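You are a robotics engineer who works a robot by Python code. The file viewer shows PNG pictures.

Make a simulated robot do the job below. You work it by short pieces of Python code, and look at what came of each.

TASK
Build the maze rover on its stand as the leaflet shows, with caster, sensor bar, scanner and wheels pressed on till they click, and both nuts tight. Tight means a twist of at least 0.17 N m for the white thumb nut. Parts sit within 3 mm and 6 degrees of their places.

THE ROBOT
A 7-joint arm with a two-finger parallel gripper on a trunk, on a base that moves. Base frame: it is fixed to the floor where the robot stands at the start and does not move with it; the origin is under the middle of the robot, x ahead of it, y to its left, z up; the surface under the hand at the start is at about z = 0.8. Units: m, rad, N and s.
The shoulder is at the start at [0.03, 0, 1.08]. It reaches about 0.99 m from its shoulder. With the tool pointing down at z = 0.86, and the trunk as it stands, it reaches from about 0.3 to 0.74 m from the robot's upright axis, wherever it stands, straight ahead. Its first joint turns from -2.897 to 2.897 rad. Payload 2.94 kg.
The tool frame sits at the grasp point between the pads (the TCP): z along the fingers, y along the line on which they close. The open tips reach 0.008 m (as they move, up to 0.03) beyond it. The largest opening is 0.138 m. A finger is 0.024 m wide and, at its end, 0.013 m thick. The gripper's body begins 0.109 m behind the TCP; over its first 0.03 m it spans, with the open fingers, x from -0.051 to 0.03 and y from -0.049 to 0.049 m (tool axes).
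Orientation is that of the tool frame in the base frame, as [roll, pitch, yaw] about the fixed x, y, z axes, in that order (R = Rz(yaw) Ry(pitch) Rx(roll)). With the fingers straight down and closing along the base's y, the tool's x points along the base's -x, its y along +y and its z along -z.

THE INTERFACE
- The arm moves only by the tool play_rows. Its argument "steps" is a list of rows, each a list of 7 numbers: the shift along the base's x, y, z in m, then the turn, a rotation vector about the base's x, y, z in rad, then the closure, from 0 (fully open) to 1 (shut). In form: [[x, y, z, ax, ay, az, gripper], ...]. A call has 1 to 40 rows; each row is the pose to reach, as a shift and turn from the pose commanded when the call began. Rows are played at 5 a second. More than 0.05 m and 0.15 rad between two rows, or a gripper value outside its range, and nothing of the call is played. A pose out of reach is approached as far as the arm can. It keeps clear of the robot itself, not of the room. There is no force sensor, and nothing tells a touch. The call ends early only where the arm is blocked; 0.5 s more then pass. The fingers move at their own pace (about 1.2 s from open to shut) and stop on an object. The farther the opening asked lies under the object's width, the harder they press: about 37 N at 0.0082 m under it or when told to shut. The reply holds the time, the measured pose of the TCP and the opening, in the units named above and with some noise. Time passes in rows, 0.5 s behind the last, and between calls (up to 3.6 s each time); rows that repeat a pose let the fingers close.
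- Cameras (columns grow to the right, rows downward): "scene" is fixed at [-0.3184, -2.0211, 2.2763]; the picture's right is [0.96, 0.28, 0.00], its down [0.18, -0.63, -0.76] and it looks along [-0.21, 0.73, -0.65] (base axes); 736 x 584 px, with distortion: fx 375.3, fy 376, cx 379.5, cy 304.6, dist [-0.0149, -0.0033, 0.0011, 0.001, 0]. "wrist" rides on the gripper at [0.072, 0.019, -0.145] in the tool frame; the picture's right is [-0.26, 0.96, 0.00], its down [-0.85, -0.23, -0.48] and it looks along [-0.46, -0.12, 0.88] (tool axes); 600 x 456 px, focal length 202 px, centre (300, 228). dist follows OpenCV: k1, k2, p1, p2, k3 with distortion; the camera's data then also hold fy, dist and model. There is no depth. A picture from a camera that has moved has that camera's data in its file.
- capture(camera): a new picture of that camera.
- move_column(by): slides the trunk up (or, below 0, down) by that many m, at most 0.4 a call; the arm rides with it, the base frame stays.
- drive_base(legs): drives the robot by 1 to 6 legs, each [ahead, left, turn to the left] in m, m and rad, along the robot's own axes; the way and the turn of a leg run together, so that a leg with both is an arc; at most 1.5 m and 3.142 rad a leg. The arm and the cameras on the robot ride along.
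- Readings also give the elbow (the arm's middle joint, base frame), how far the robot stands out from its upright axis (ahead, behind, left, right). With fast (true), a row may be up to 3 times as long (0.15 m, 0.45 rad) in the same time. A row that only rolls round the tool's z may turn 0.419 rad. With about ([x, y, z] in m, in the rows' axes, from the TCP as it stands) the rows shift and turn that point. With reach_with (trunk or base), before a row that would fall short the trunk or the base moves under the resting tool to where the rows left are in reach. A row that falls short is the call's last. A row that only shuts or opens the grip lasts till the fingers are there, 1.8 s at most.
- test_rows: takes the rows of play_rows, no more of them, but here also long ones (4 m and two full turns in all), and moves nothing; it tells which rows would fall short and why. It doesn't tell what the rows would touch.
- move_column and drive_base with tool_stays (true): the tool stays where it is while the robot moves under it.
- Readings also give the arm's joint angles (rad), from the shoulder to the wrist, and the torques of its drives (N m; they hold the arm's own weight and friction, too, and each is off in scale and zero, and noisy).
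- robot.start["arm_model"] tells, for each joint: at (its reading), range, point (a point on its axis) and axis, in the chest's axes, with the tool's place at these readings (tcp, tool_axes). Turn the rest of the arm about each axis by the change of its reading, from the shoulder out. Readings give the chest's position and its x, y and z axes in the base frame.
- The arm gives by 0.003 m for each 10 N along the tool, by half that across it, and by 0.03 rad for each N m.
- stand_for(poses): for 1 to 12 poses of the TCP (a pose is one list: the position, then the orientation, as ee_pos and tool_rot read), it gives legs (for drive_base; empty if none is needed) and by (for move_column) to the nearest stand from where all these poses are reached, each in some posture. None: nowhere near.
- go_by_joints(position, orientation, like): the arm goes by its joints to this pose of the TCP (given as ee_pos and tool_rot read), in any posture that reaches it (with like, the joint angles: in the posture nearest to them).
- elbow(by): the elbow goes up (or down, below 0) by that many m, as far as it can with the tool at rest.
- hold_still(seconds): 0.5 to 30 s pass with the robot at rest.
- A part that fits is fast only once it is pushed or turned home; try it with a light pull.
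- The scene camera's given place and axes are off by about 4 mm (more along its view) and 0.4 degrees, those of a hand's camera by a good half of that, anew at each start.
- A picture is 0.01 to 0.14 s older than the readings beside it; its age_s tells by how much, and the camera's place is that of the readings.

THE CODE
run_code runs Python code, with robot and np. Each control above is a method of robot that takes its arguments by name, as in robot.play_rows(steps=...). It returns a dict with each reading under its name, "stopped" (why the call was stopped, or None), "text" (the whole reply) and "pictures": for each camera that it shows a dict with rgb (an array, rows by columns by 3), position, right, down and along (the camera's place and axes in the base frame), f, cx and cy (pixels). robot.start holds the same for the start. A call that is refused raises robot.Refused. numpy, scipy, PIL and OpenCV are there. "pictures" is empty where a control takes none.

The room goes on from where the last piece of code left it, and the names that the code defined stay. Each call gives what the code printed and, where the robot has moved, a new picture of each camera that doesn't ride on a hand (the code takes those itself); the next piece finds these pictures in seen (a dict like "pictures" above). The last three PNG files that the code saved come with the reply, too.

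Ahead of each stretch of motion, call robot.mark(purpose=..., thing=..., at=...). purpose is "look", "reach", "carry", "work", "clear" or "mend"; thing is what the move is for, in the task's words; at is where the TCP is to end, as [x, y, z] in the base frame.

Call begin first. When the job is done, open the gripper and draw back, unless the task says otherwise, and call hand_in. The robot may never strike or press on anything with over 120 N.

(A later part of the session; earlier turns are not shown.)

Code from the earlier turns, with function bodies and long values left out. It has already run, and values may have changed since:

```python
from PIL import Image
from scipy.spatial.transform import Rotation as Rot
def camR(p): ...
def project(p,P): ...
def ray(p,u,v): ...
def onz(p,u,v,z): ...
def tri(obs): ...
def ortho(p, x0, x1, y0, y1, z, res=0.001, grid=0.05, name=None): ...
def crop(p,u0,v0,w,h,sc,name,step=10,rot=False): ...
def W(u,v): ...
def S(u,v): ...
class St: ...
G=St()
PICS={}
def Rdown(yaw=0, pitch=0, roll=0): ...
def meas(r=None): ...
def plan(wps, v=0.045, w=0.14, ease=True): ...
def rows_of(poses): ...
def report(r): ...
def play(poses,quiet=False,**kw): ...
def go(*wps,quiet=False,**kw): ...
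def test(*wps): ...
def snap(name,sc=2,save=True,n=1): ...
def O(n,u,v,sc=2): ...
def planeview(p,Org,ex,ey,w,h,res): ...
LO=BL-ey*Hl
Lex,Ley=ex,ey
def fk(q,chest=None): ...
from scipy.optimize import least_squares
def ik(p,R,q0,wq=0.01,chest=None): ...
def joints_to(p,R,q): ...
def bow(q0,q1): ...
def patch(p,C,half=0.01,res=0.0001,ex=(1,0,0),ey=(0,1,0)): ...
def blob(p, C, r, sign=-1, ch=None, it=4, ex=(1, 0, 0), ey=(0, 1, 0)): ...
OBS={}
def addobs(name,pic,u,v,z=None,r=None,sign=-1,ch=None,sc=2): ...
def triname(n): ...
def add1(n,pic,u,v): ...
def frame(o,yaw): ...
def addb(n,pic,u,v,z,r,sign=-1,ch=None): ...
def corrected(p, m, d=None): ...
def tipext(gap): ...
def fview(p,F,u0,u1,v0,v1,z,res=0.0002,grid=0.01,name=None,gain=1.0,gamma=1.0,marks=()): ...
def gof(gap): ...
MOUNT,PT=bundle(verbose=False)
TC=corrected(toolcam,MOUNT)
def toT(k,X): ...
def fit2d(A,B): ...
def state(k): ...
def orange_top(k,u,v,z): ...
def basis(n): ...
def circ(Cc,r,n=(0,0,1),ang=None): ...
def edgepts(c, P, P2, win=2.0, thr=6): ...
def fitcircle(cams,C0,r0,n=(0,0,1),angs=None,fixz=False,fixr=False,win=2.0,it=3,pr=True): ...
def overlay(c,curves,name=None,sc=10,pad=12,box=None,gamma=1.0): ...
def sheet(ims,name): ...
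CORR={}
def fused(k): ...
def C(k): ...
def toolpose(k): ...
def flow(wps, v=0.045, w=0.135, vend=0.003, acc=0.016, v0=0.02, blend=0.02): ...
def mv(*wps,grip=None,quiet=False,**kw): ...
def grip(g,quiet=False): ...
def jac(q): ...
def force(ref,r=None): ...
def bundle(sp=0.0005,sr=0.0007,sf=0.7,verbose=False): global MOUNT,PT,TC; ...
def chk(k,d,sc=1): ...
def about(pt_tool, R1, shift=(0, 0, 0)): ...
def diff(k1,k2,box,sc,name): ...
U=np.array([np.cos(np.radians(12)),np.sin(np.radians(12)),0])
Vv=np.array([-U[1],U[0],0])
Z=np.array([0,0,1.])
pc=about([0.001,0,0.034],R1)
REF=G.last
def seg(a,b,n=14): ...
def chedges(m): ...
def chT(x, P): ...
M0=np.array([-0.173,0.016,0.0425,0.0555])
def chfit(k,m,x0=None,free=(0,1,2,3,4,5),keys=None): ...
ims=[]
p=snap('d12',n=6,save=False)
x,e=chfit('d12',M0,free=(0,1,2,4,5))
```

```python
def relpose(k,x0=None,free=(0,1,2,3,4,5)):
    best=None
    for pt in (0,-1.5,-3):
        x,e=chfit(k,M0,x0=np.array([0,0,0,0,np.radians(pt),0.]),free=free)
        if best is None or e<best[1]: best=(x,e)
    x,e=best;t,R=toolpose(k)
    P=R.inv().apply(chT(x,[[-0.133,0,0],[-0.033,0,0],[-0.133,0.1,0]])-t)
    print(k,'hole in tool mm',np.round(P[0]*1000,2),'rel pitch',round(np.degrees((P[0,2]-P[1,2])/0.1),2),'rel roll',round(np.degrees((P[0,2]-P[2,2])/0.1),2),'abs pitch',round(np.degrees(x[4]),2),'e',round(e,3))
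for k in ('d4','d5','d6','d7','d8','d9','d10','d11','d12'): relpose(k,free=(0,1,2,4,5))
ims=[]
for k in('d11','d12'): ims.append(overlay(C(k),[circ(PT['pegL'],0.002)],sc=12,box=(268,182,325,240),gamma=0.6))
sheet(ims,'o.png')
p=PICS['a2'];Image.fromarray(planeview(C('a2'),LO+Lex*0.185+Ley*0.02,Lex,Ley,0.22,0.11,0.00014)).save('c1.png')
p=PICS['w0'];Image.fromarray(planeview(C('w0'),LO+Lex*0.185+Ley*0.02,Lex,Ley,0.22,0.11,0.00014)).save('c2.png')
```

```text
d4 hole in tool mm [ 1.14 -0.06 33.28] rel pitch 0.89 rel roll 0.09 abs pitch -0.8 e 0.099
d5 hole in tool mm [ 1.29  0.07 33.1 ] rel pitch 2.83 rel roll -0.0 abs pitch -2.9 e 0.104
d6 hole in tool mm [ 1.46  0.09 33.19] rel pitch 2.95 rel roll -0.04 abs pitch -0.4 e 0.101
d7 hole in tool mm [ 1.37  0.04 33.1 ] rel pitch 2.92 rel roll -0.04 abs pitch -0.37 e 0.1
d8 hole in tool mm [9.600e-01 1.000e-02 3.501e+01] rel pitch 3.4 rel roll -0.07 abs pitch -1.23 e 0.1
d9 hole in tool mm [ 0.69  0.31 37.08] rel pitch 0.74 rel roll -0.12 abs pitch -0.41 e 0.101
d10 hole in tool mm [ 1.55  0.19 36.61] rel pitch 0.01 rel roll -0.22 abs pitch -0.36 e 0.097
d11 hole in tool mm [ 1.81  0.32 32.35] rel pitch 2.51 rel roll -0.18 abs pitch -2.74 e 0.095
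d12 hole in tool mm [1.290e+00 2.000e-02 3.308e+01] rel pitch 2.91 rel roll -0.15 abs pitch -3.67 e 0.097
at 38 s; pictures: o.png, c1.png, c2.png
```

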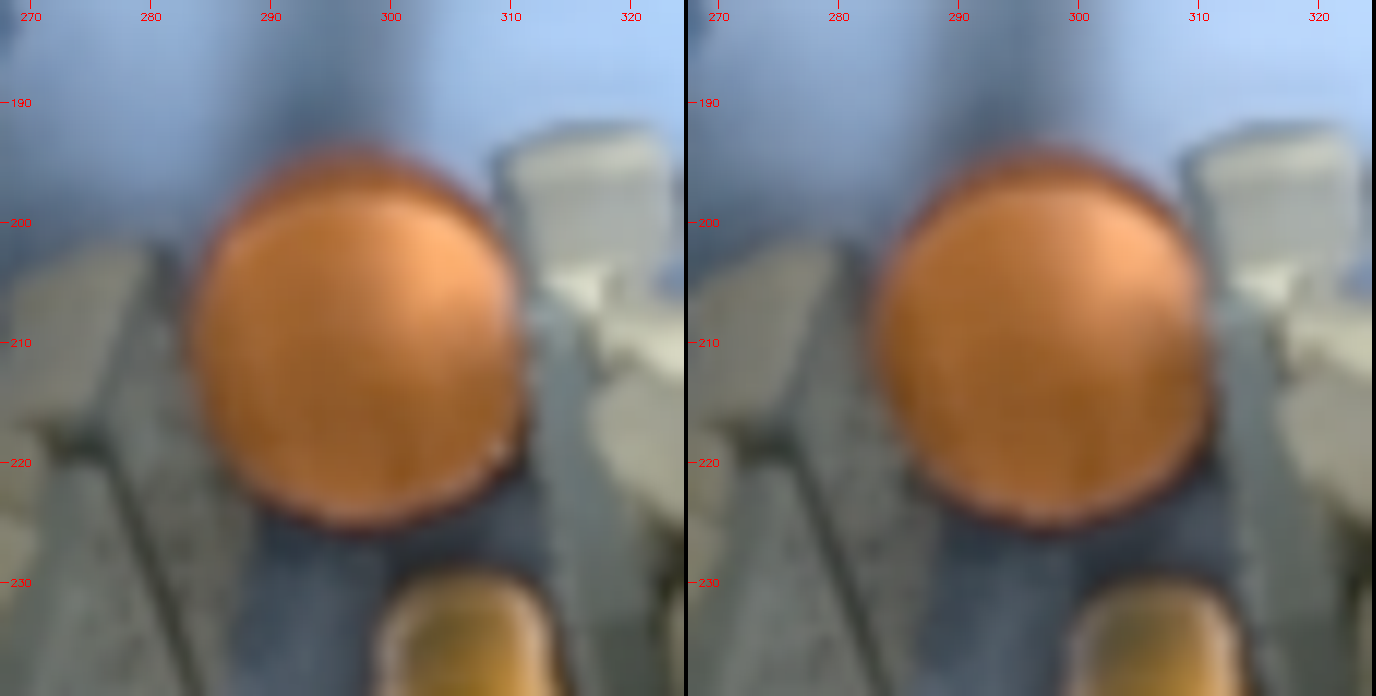

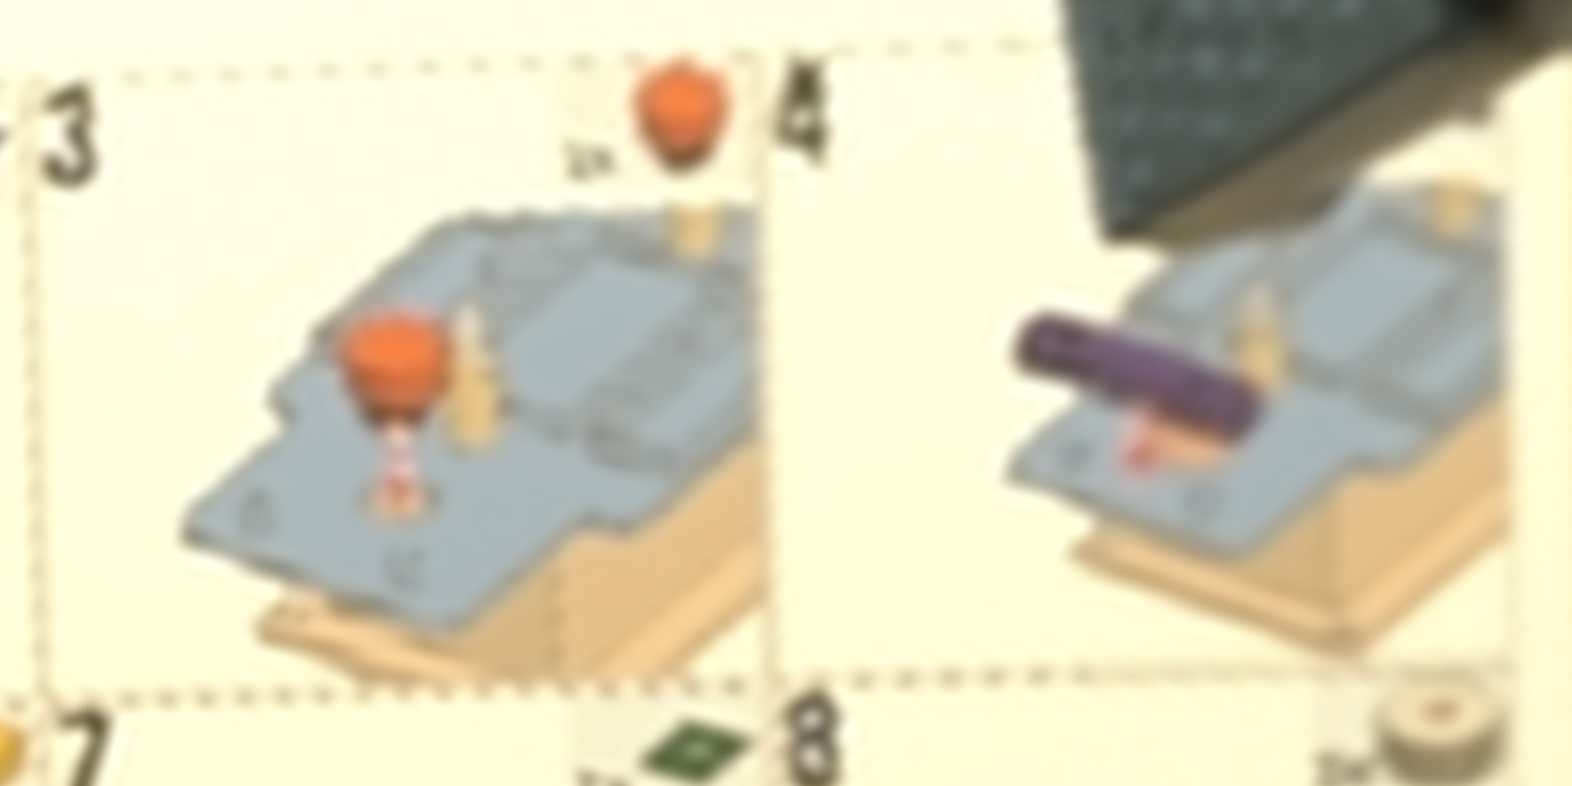

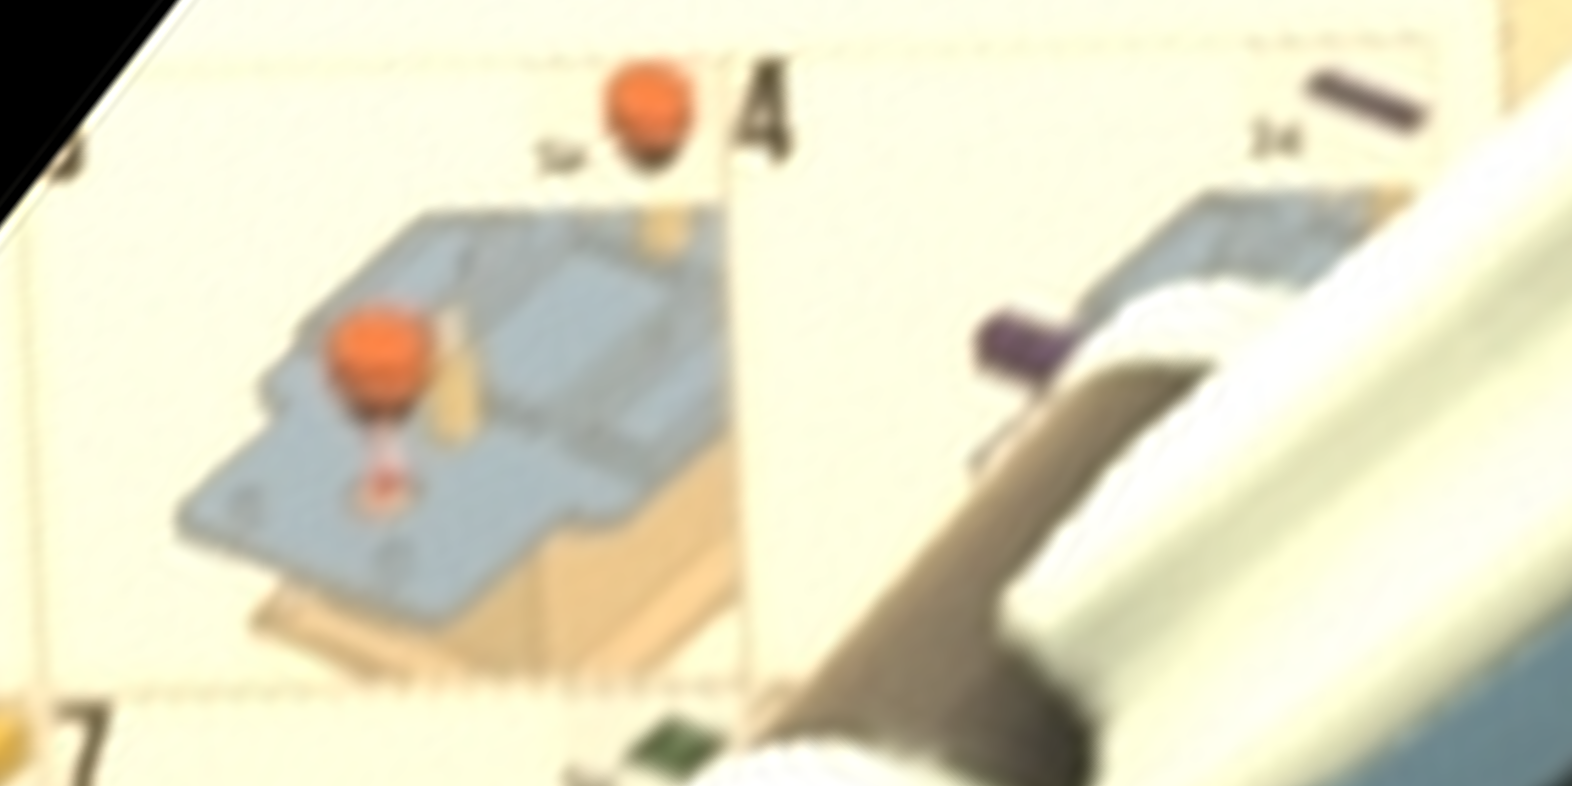

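```python
def relpose(k,free=(0,1,2,4,5),pr=True):
    best=None;c=C(k);ed=chedges(M0)
    for pt in (0.5,-0.5,-1.5,-2.5,-3.5):
        x,e=chfit(k,M0,x0=np.array([0,0,0,0,np.radians(pt),0.]),free=free)
        P=chT(x,ed['rear']);a=project(c,P-U*0.003);b=project(c,P+U*0.003)
        col=lambda q:c['rgb'][np.round(q[:,1]).astype(int),np.round(q[:,0]).astype(int)].astype(float)
        ca,cb=col(a),col(b);sc=np.mean((ca[:,2]-ca[:,0])-(cb[:,2]-cb[:,0]))-50*e
        if best is None or sc>best[2]: best=(x,e,sc)
    x,e,sc=best;t,R=toolpose(k)
    P=R.inv().apply(chT(x,[[-0.133,0,0],[-0.033,0,0],[-0.133,0.1,0]])-t)
    print(k,'hole in tool mm',np.round(P[0]*1000,2).tolist(),'rel pitch',round(np.degrees((P[0,2]-P[1,2])/0.1),2),'abs pitch',round(np.degrees(x[4]),2),'e',round(e,3),round(sc))
    return x
for k in ('d3','d4','d5','d6','d7','d8','d9','d10','d11','d12'): relpose(k)
for k in ('d2','d3','d4','d7','d8','d11','d12'):
    c=C(k);tt,RR=toolpose(k)
    Xc,_=fitcircle([c],tt+RR.apply([0.001,0,0.0205]),0.013,n=RR.apply([0,0,-1]),fixz=True,fixr=True,angs=[np.r_[-90:50:5]],win=1.5,pr=False)
    Xb,_=fitcircle([c],tt+RR.apply([0.001,0,0.0322]),0.013,n=RR.apply([0,0,-1]),fixz=True,fixr=True,angs=[np.r_[150:250:5]],win=1.0,pr=False)
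    print(k,np.round(toT(k,Xc)*1000,2),np.round(toT(k,Xb)*1000,2))
```

```text
d3 hole in tool mm [0.36, 1.42, 60.39] rel pitch 0.12 abs pitch -0.1 e 0.097 118
d4 hole in tool mm [1.15, -0.07, 33.3] rel pitch 0.9 abs pitch -0.81 e 0.097 121
d5 hole in tool mm [1.29, 0.07, 33.1] rel pitch 2.83 abs pitch -2.9 e 0.104 113
d6 hole in tool mm [1.45, 0.09, 33.18] rel pitch 2.94 abs pitch -0.4 e 0.108 109
d7 hole in tool mm [1.36, 0.04, 33.1] rel pitch 2.91 abs pitch -0.36 e 0.092 106
d8 hole in tool mm [0.99, 0.02, 35.01] rel pitch 3.41 abs pitch -1.24 e 0.091 65
d9 hole in tool mm [0.68, 0.3, 37.12] rel pitch 0.75 abs pitch -0.42 e 0.104 115
d10 hole in tool mm [1.56, 0.19, 36.6] rel pitch 0.01 abs pitch -0.37 e 0.103 117
d11 hole in tool mm [1.48, -0.03, 33.13] rel pitch 0.25 abs pitch -0.48 e 0.102 118
d12 hole in tool mm [1.24, 0.02, 33.09] rel pitch 2.9 abs pitch -3.66 e 0.094 114
d2 [ 1.2   0.35 20.5 ] [ 1.2  -0.36 32.2 ]
d3 [ 1.6   0.07 20.5 ] [ 1.13  0.41 32.2 ]
d4 [ 1.07  0.38 20.5 ] [ 0.79  0.06 32.2 ]
d7 [ 1.2   0.18 20.5 ] [ 0.86 -0.13 32.2 ]
d8 [ 1.2   0.17 20.5 ] [ 0.81 -0.09 32.2 ]
d11 [ 1.03  0.38 20.5 ] [ 0.83  0.09 32.2 ]
d12 [ 1.22  0.25 20.5 ] [7.70e-01 1.00e-02 3.22e+01]
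at 38 s; pictures: none, as the robot has not moved
```

```python
def CF(u,v,z): return np.array([0.4640,0.1672,0])+U*u+Vv*v+Z*z
def tilt(deg,axis=None): return Rot.from_rotvec((Vv if axis is None else axis)*np.radians(deg))
robot.mark(purpose='mend',thing='caster',at=list(CF(-0.095,0,0.90)))
mv((pc+Z*0.8915+U*0.0005,Rdown(12,0),None,0.004),(pc+Z*0.8937,None,None,0.002),vend=0.002,grip=gof(0.045),quiet=True)
Rb=tilt(8.5)*Rdown(-78)
gapB=0.07
def tip_pose(Pfront,R,gap):
    # TCP for the inner edge of the front (-y) fingertip at Pfront
    return np.array(Pfront)-R.apply([0,-gap/2,tipext(gap)])
pB=tip_pose(CF(-0.1335,0,0.8733),Rb,gapB);print(pB)
test((pc+Z*0.93,Rdown(12)),(pB+Z*0.035,Rdown(-40)),(pB+Z*0.012,Rb),(pB-Z*0.015,Rb))
mv((pc+Z*0.915,Rdown(8),gof(0.055)),(pc+Z*0.937+U*0.012,Rdown(-15),gof(gapB)),(pB+Z*0.036,tilt(6)*Rdown(-62)),(pB+Z*0.02,Rb))
p=snap('e1',n=8);state('e1')
```

```text
[0.37101653 0.14743575 0.89371143]
every row is in reach
t 42.3 pos [0.3706 0.1489 0.9136] err_mm [-0.4  1.5 -0.1] rot_err_deg [-0.2  -0.15 -0.01] gap 0.0698 stopped None
   q [-0.843, 0.353, -0.52, 2.061, 0.236, 0.932, 1.543] tau [1.24, -11.33, -1.27, -5.47, 0.08, 0.25, -0.03]
e1 tool [0.3706 0.1482 0.9136] vs cmd mm [-0.44  0.75 -0.09] deg [-0.22 -0.15  0.03]
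at 42 s; pictures: scene, e1.png
```

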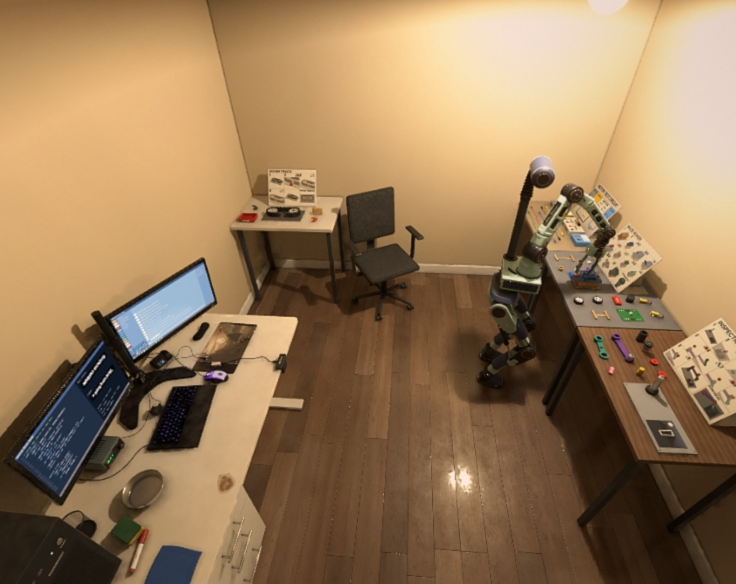

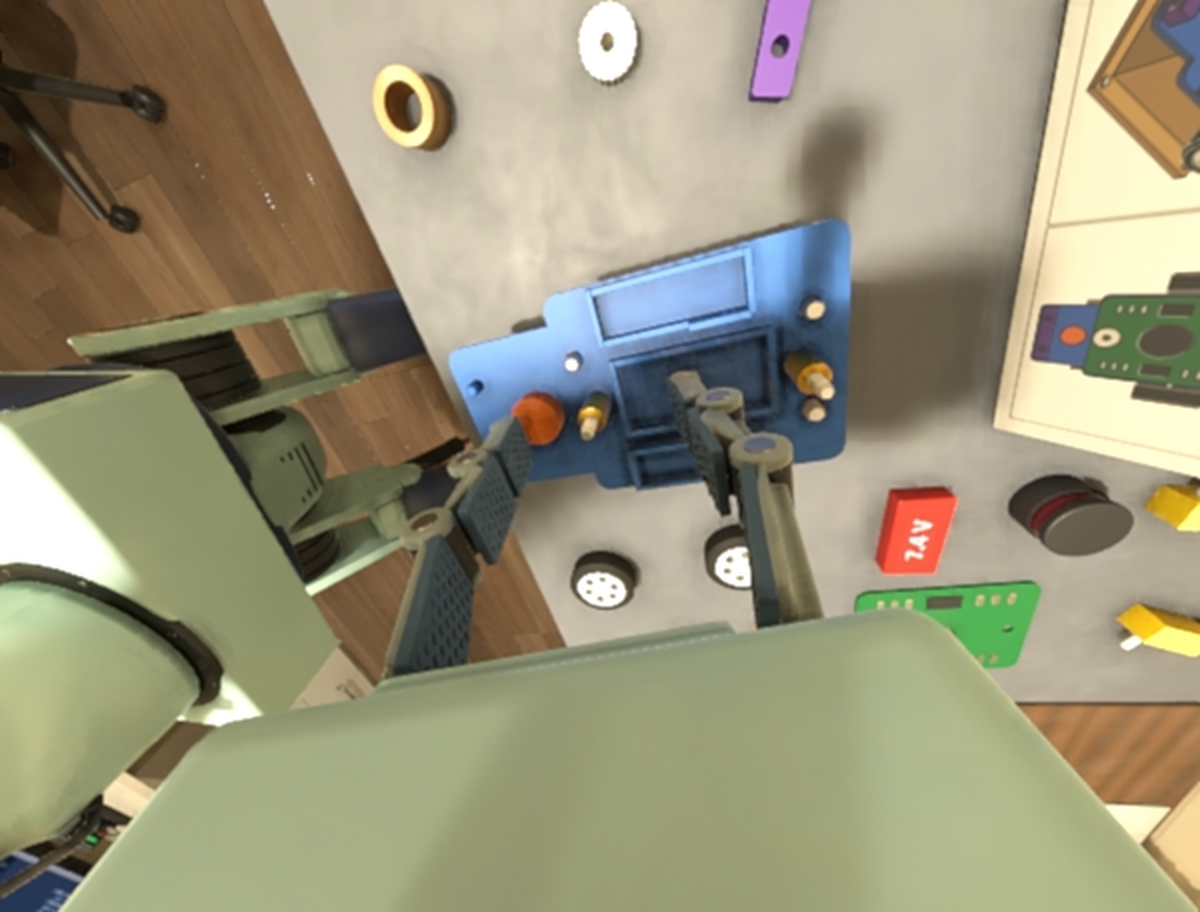

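```python
addobs('nutA','e1',608,41,.811,.003,-1);addobs('bar1','e1',780,46,.81,.003,-1);addobs('whA','e1',602,589,.82,.02,1);addobs('bdF','e1',1008,629,.802,.003,-1)
crop(PICS['e1'],215,100,220,155,7,'c1.png')
Image.fromarray(np.rot90(PICS['e1']['rgb'][0:250,490:600],1)).resize((1500,660),Image.LANCZOS).save('c2.png')
```

```text
at 42 s; pictures: c1.png, c2.png
```

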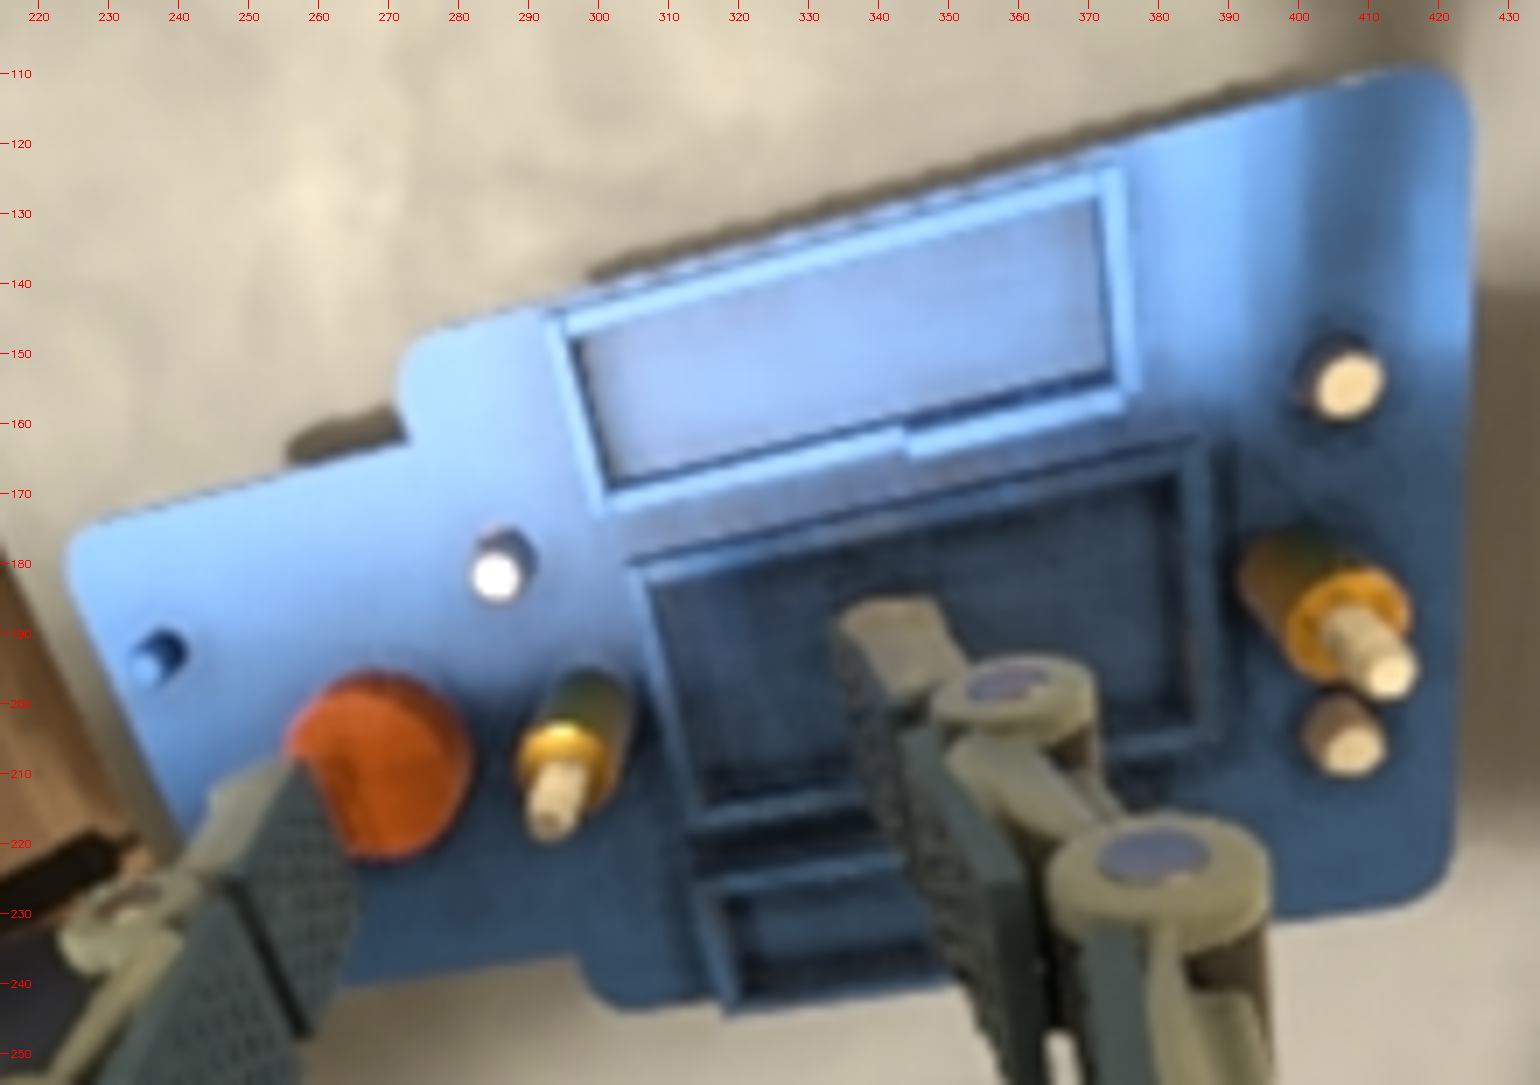

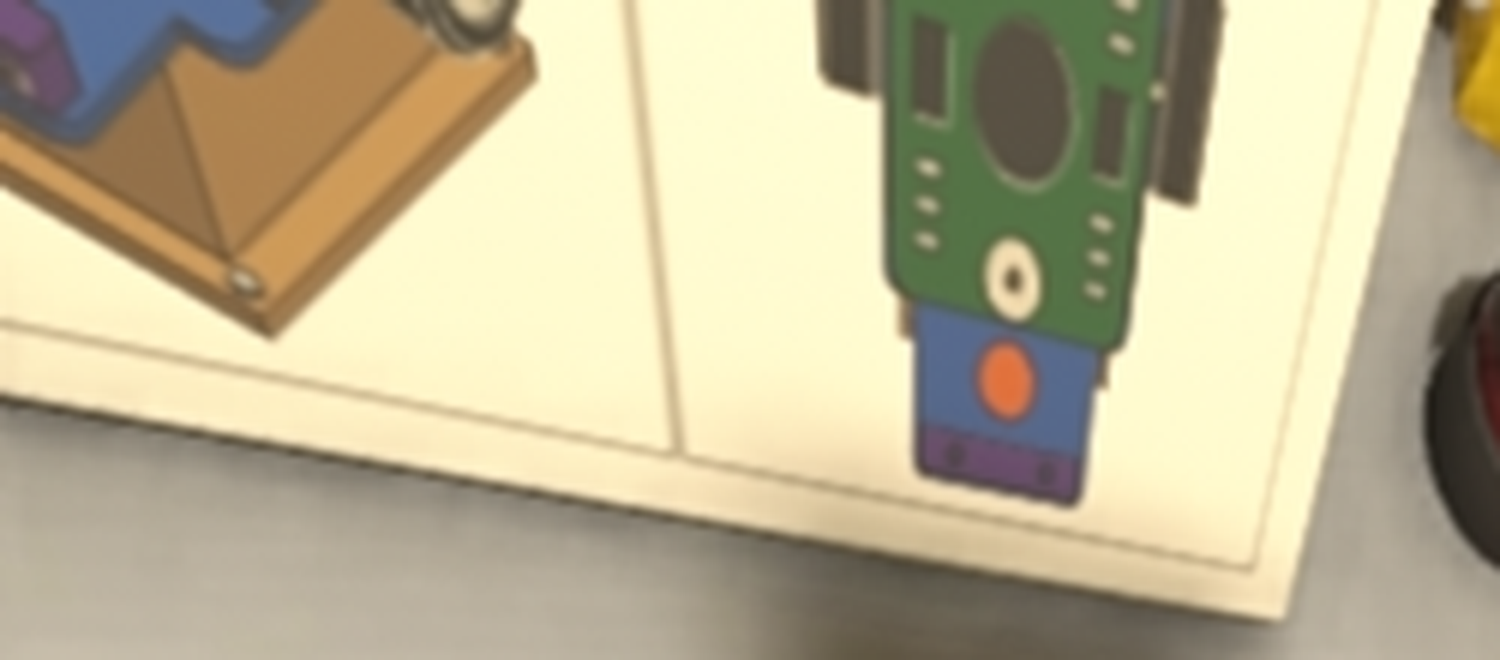

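```python
add1('pinN','e1',285.4,182);add1('pinFL','e1',407,154.6);add1('pinFR','e1',407.3,206.6);add1('postF','e1',292.8,216.3);add1('postR','e1',412.8,195.3);add1('pegL','e1',235.5,195)
bundle()
def toC(X): d=np.array(X)-CF(0,0,0);return np.array([d@U,d@Vv,d[2]])
for n in ('pinN','pinFL','pinFR','postF','postR','pegL','pegR','nutA','bar1','bar2'): print(n,np.round(toC(PT[n])*1000,1),np.round(PT[n],4),max(round(float(np.linalg.norm(project(C(k),PT[n])-uv)),2) for k,uv in OBS[n].items()))
c=C('e1');tt,RR=state('e1')
X,r_=fitcircle([c],CF(-0.133,0,0.8733),0.013,fixr=True,fixz=True,angs=[np.r_[-90:160:5]]);print(np.round(toC(X)*1000,1))
def box(u0,u1,v0,v1,z,F=CF): return np.array([F(u0,v0,z),F(u1,v0,z),F(u1,v1,z),F(u0,v1,z)])
def tips(t,R,gap):
    e=tipext(gap);return [t+R.apply([[x,s*(gap/2+y),e] for x,y in((.012,0),(.012,.013),(-.012,.013),(-.012,0))]) for s in(-1,1)]
overlay(c,[circ(X,0.013)]+tips(tt,RR,0.0698)+tips(pB,Rb,0.07)+[box(-0.088,-0.017,-0.018,0.018,0.8655)],'o.png',sc=8,pad=20,gamma=0.7)
print([np.round([toC(q) for q in T],4) for T in tips(pB,Rb,0.07)])
```

```text
mount mm [2.93 0.38 0.41] deg [-0.225  0.218  0.131] rms 0.68 cam [ 0.0707  0.0222 -0.1453]
pinN [-107.6   24.6  868.2] [0.3536 0.1689 0.8682] 0.44
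pinFL [-7.000e-01  2.430e+01  8.683e+02] [0.4582 0.1908 0.8683] 0.61
pinFR [ -1.  -23.5 868.2] [0.468  0.144  0.8682] 0.76
postF [-101.4    0.9  899.7] [0.3647 0.147  0.8997] 0.87
postR [ -4.9  -0.  897.7] [0.4592 0.1661 0.8977] 0.45
pegL [-162.3   22.8  870.2] [0.3005 0.1558 0.8702] 0.56
pegR [-162.4  -21.4  869.9] [0.3096 0.1125 0.8699] 0.41
nutA [-65.7 145.2 810. ] [0.3696 0.2956 0.81  ] 0.43
bar1 [  4.5 121.7 810. ] [0.4431 0.2872 0.81  ] 0.12
bar2 [ 18.6 163.4 810. ] [0.4482 0.3309 0.81  ] 0.13
e1 tool [0.371  0.1483 0.9134] vs cmd mm [-0.04  0.86 -0.26] deg [-0.2  -0.14  0.02]
circle [0.3329 0.1403 0.8733] dia 0.026 med px 0.23 n 45
[-133.9    0.9  873.3]
[array([[-0.1335,  0.012 ,  0.8733],
       [-0.1464,  0.012 ,  0.8752],
       [-0.1464, -0.012 ,  0.8752],
       [-0.1335, -0.012 ,  0.8733]]), array([[-0.0643,  0.012 ,  0.863 ],
       [-0.0514,  0.012 ,  0.861 ],
       [-0.0514, -0.012 ,  0.861 ],
       [-0.0643, -0.012 ,  0.863 ]])]
at 42 s; pictures: o.png
```

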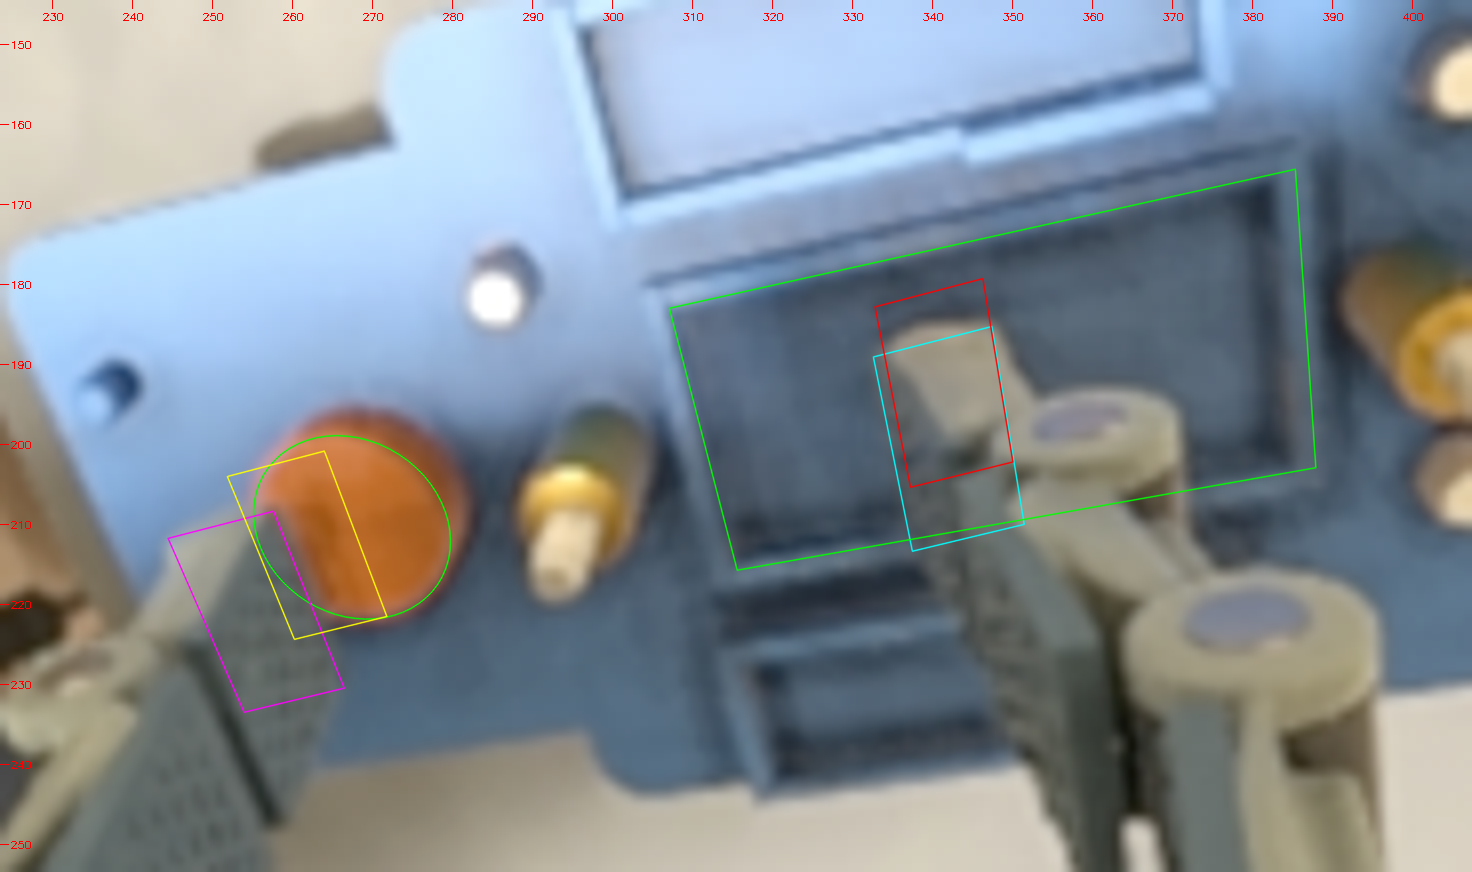

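```python
Rb=tilt(8.2)*Rdown(-78);pB=tip_pose(CF(-0.1335,0.0005,0.8733),Rb,gapB)
robot.mark(purpose='work',thing='caster',at=list(pB))
REF=G.last
mv((pB+Z*0.003,Rb,None,0.008),(pB-Z*0.003,None,None,0.003),vend=0.002);print('force',force(REF))
p=snap('e2',n=6,save=False);state('e2');crop(p,205,100,240,165,5,'c1.png')
mv((pB-Z*0.011,None,None,0.003),vend=0.002);print('force',force(REF))
p=snap('e3',n=6,save=False);state('e3');crop(p,205,100,240,165,5,'c2.png')
diff('e2','e3',(205,100,240,165),5,'c3.png')
```

```text
t 43.5 pos [0.3705 0.1488 0.8984] err_mm [-0.3  0.9  7.5] rot_err_deg [ 0.02 -0.09  0.04] gap 0.0704 stopped None
   q [-0.824, 0.386, -0.504, 2.075, 0.264, 0.888, 1.515] tau [-0.17, -4.97, -0.04, -1.27, 0.16, -0.5, 0.09]
force [ -0.2   0.7 -19.3]
e2 tool [0.371 0.148 0.898] vs cmd mm [0.23 0.06 7.06] deg [ 0.05 -0.04  0.06]
t 44.3 pos [0.372  0.1479 0.8973] err_mm [ 1.2 -0.  14.4] rot_err_deg [ 0.13  0.23 -0.01] gap 0.0722 stopped None
   q [-0.819, 0.394, -0.503, 2.066, 0.267, 0.894, 1.511] tau [0.64, 0.27, 0.65, 2.52, 0.29, -1.54, -0.01]
force [  0.7   0.8 -37. ]
e3 tool [0.3711 0.1483 0.897 ] vs cmd mm [ 0.32  0.42 14.05] deg [ 0.16  0.25 -0.04]
at 44 s; pictures: scene, c1.png, c2.png, c3.png
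```

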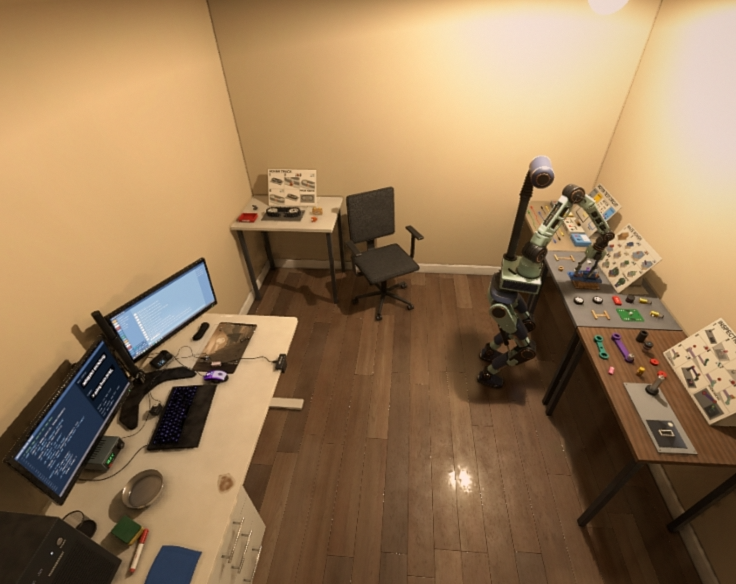

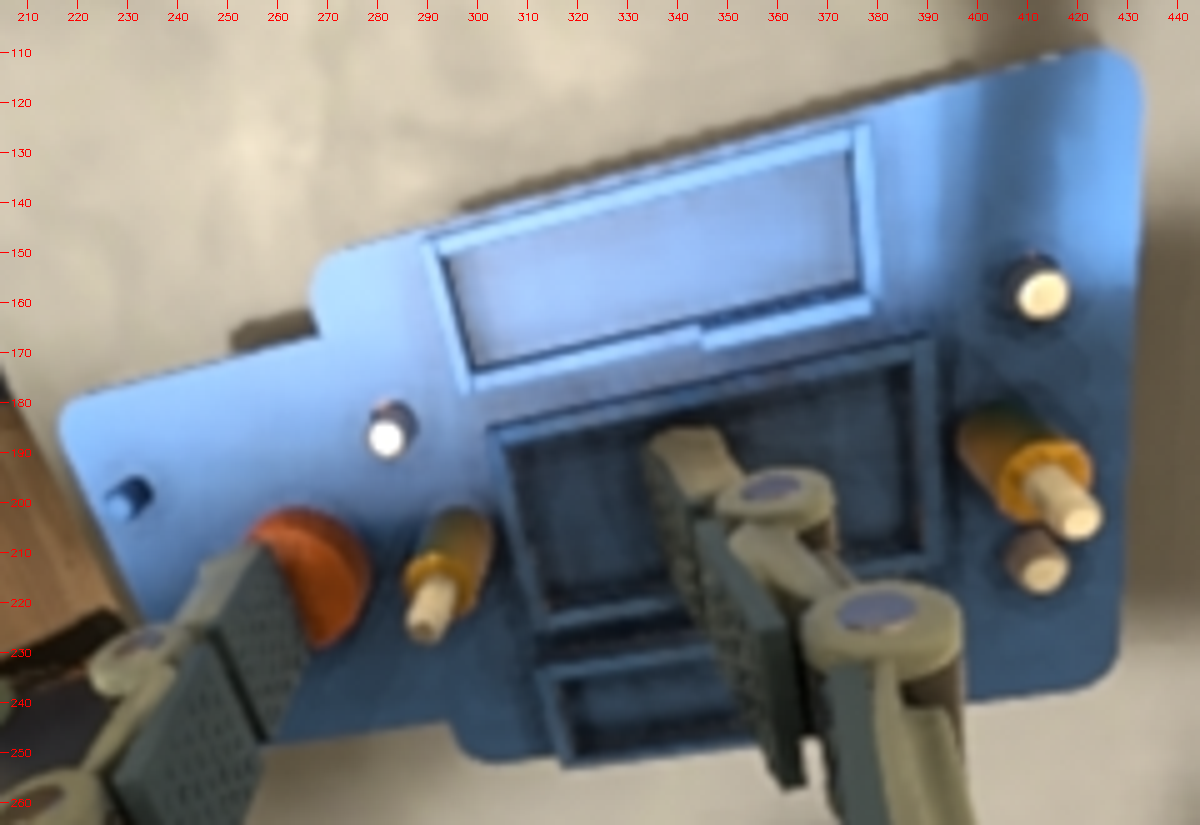

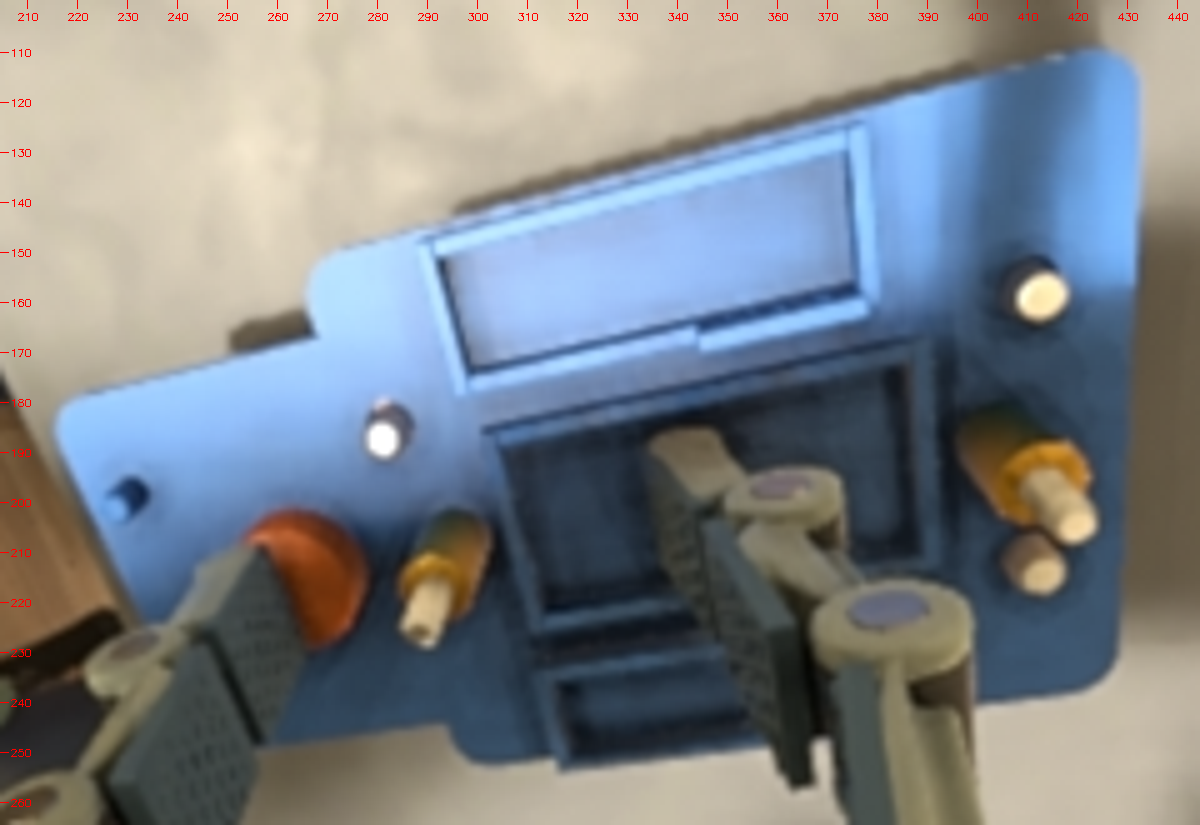

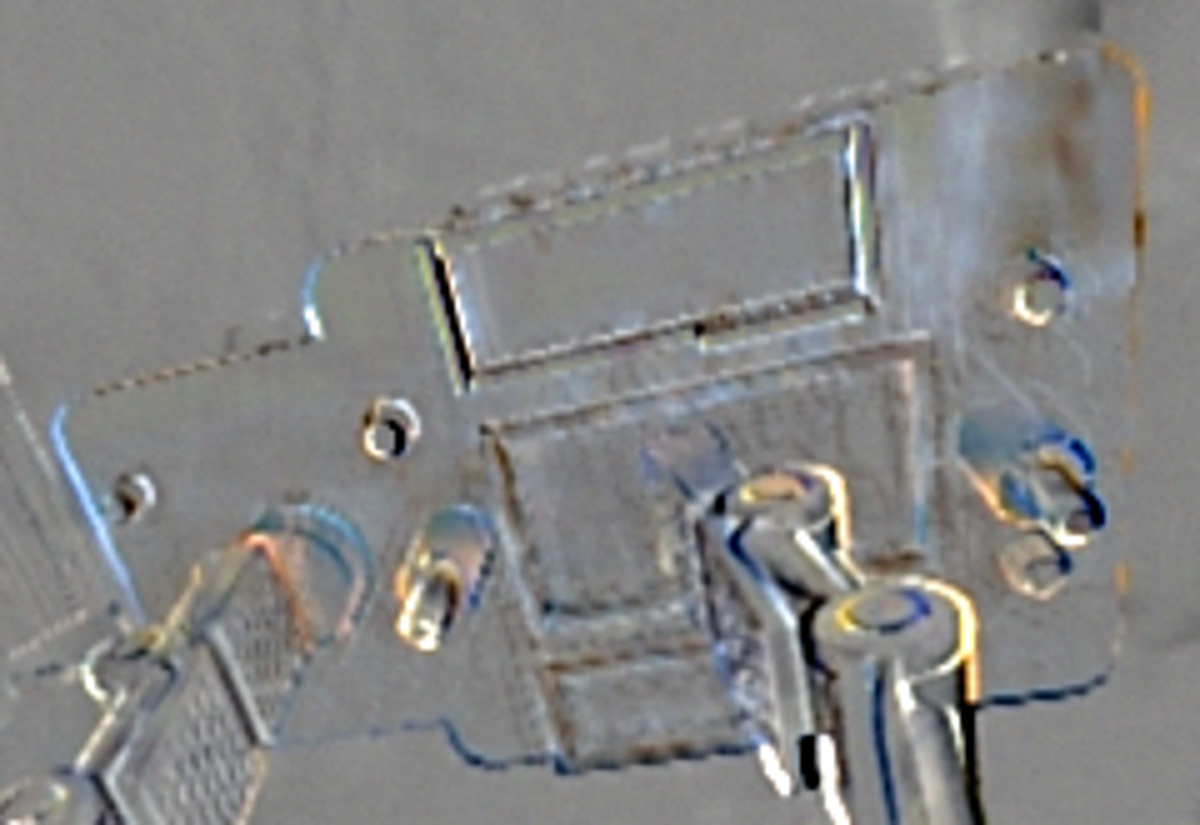

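```python
def locate(k,d,sp=0.0006,sr=0.001,pr=True):
    # refine this picture's camera pose on known points d: name->(u,v)
    c0=fused(k);X=np.array([PT[n] for n in d]);uv=np.array(list(d.values()))
    s=least_squares(lambda x:np.r_[((project(corrected(c0,MOUNT,x),X)-uv)/0.3).ravel(),x[:3]/sp,x[3:]/sr],np.zeros(6),x_scale=1e-3,loss='soft_l1',f_scale=2)
    CORR[k]=s.x
    if pr: print(k,'corr',np.round(s.x*1000,2),'res px',np.round(np.abs(s.fun[:-6]*0.3).max(),2))
def autouv(k,d):
    c=C(k);return {n:tuple(project(c,blob(c,PT[n],r,sg))) for n,(r,sg) in d.items()}
ims=[]
for k in('e1','e2','e3'):
    locate(k,autouv(k,dict(pinN=(.003,1),pinFL=(.003,1),pinFR=(.003,1),postR=(.0025,1),nutA=(.003,-1),bar1=(.003,-1))),sp=0.002)
    tt,RR=state(k);c=C(k)
    X,r_=fitcircle([c],CF(-0.1335,0.0005,0.8733),0.013,fixr=True,fixz=True,angs=[np.r_[-60:100:5]],pr=False);print(np.round(toC(X)*1000,1))
    T=tips(tt,RR,PICS[k]['gap']);print([np.round(toC(q.mean(0))*1000,1) for q in T])
    ims.append(overlay(c,[circ(X,0.013),T[0]],sc=10,box=(236,192,284,245),gamma=0.7))
sheet(ims,'o.png')
def wrench(ref,r=None):
    r=r or G.last;dt=np.array(r['joint torques'])-np.array(ref['joint torques']);J=jac(r['joint angles'])
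    wt=1/np.array([.5,.6,.5,.4,.15,.15,.06]);return np.round(np.linalg.lstsq(J.T*wt[:,None],dt*wt,rcond=None)[0],2)
print(wrench(REF))
```

```text
e1 corr [ 0.41  0.13 -0.42 -0.65  0.34 -0.27] res px 1.2
e1 tool [0.3709 0.1484 0.9132] vs cmd mm [-0.09  0.97 -0.55] deg [-0.19 -0.15 -0.  ]
[-133.8    1.2  873.3]
[array([-139.7,    0.9,  893.6]), array([-5.780e+01,  8.000e-01,  8.815e+02])]
e2 corr [-0.23  0.06 -0.23 -0.97  0.55 -0.45] res px 1.13
e2 tool [0.3707 0.1482 0.8977] vs cmd mm [-0.09  0.26  6.78] deg [ 0.1  -0.03  0.01]
[-133.8    1.3  873.3]
[array([-1.401e+02,  8.000e-01,  8.781e+02]), array([-5.760e+01,  8.000e-01,  8.662e+02])]
e3 corr [ 0.29 -0.27  0.16 -0.73  0.41 -0.17] res px 1.06
e3 tool [0.3713 0.1482 0.8971] vs cmd mm [ 0.54  0.26 14.16] deg [ 0.2   0.26 -0.06]
[-133.6    1.1  873.3]
[array([-1.405e+02,  8.000e-01,  8.780e+02]), array([-5.620e+01,  7.000e-01,  8.656e+02])]
[-3.500e+00 -4.200e-01 -3.539e+01  3.300e-01 -1.280e+00 -3.000e-02]
at 44 s; pictures: o.png
```

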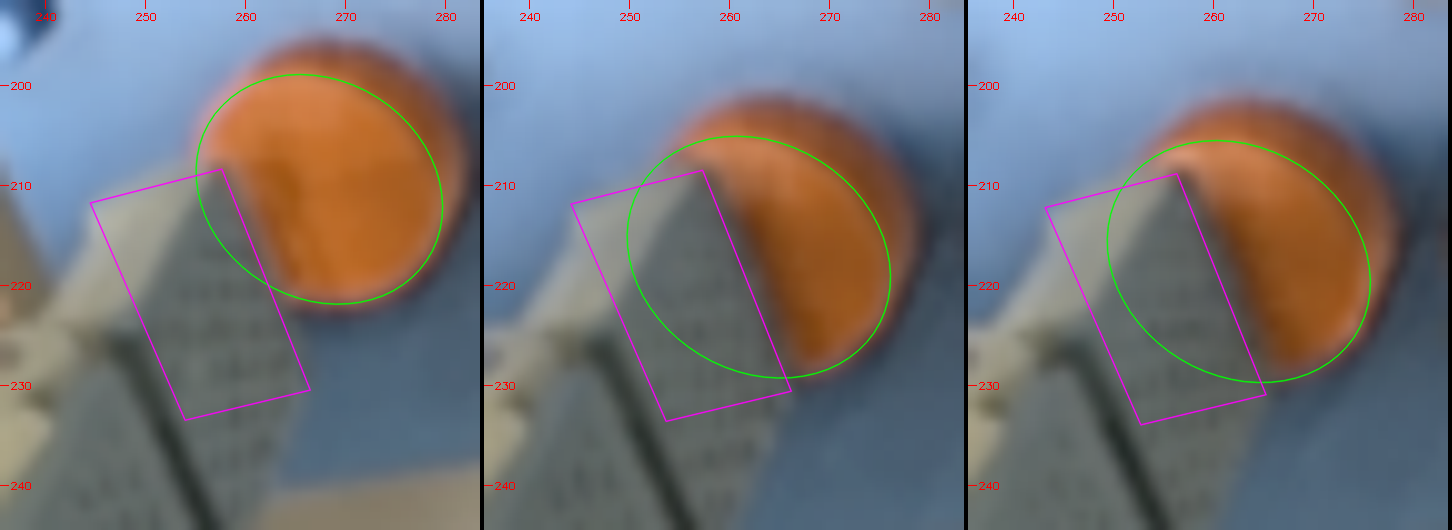

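```python
rowsI=[]
for side in (0,1):
    ims=[]
    for k in('b1','b2','b4','e1','d1','d3'):
        c=dict(TC);c['rgb']=PICS[k]['rgb'];g=PICS[k]['gap'];T=tips(np.zeros(3),Rot.identity(),g)[side]
        uv=project(c,T[0]);u,v=int(uv[0]),int(uv[1])
        ims.append(overlay(c,[T,T+[0,0,0.0035]],sc=9,box=(u-16+side*12,v-7,u+13+side*12,v+30),gamma=0.7))
    rowsI.append(np.concatenate(ims,1))
Image.fromarray(np.concatenate(rowsI,0)).save('o.png')
```

```text
at 44 s; pictures: o.png
```

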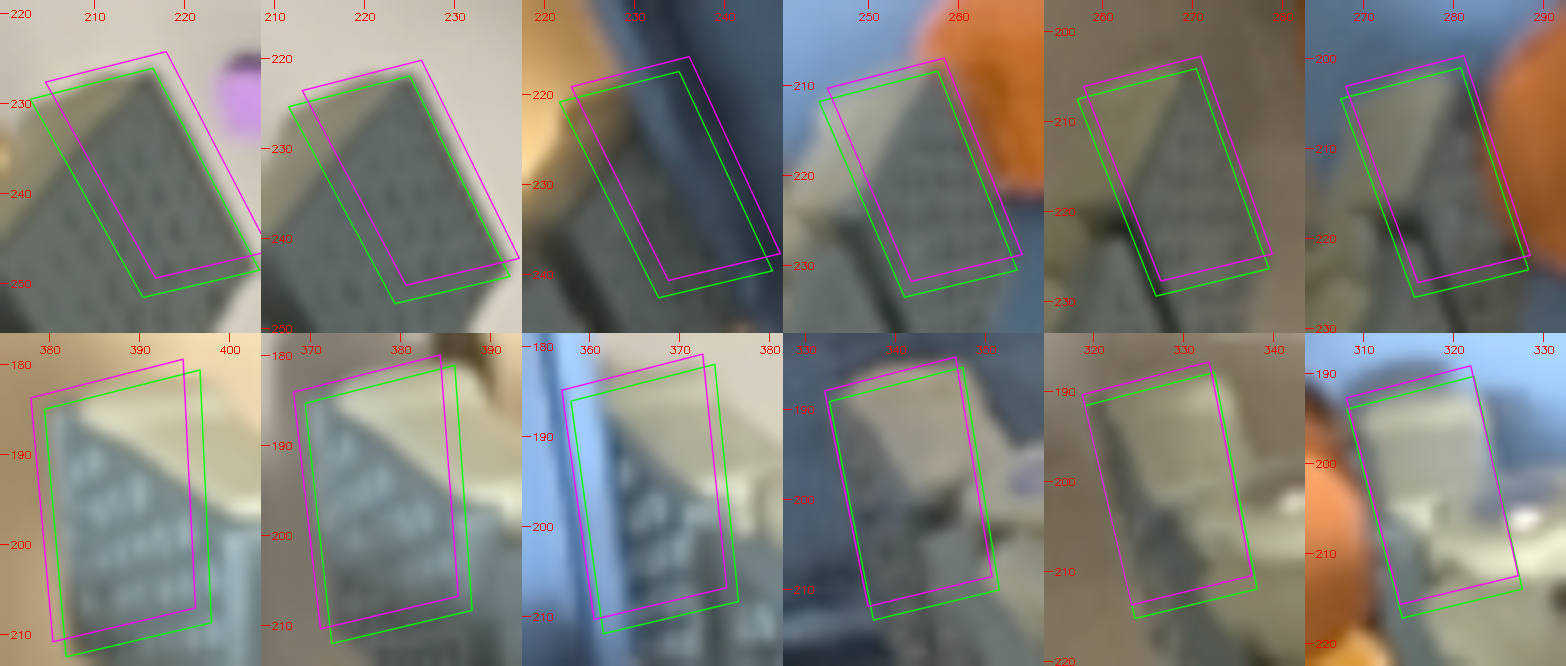

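```python
def reach(gap): return tipext(gap)+0.0035
pk=CF(-0.1336,0.0008,0.8972);Rk=Rdown(-22)
robot.mark(purpose='reach',thing='caster',at=list(pk))
mv((pB+Z*0.006,None,None,0.008),(pB+Z*0.04+U*-0.005,tilt(5)*Rdown(-70),gof(0.06)),(pk+Z*0.042+U*0.008,Rdown(-35),gof(0.046)),(pk+Z*0.022,Rk,gof(0.042)),(pk,None,None,0.01),grip=gof(0.017))
p=snap('e4',n=6,save=False);state('e4');crop(p,205,100,200,200,5,'c1.png')
REF=G.last
robot.mark(purpose='work',thing='caster',at=list(pk+Z*0.003))
mv((pk+Z*0.003,None,None,0.002),vend=0.002);print(force(REF))
p=snap('e5',n=6,save=False);state('e5');crop(p,205,100,200,200,5,'c2.png')
diff('e4','e5',(205,100,200,200),5,'c3.png')
```

```text
t 48.4 pos [0.3319 0.1402 0.8976] err_mm [-1.3 -0.   0.4] rot_err_deg [-0.02  0.19 -0.15] gap 0.0256 stopped None
   q [-0.789, 0.183, -0.38, 2.323, 0.112, 0.653, 0.71] tau [0.43, -8.5, -0.59, -4.86, 0.02, 0.16, 0.01]
e4 tool [0.3324 0.1399 0.8973] vs cmd mm [-0.73 -0.35  0.1 ] deg [ 0.06  0.15 -0.11]
t 49.2 pos [0.3327 0.139  0.9019] err_mm [-0.5 -1.2  1.7] rot_err_deg [-0.13  0.24 -0.09] gap 0.0256 stopped None
   q [-0.789, 0.18, -0.382, 2.314, 0.108, 0.668, 0.714] tau [0.12, -9.3, -0.3, -5.54, -0.01, -0.04, 0.01]
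[0.6 0.4 1.6]
e5 tool [0.3332 0.1393 0.9013] vs cmd mm [ 0.09 -0.94  1.07] deg [-0.07  0.3  -0.09]
at 49 s; pictures: scene, c1.png, c2.png, c3.png
```

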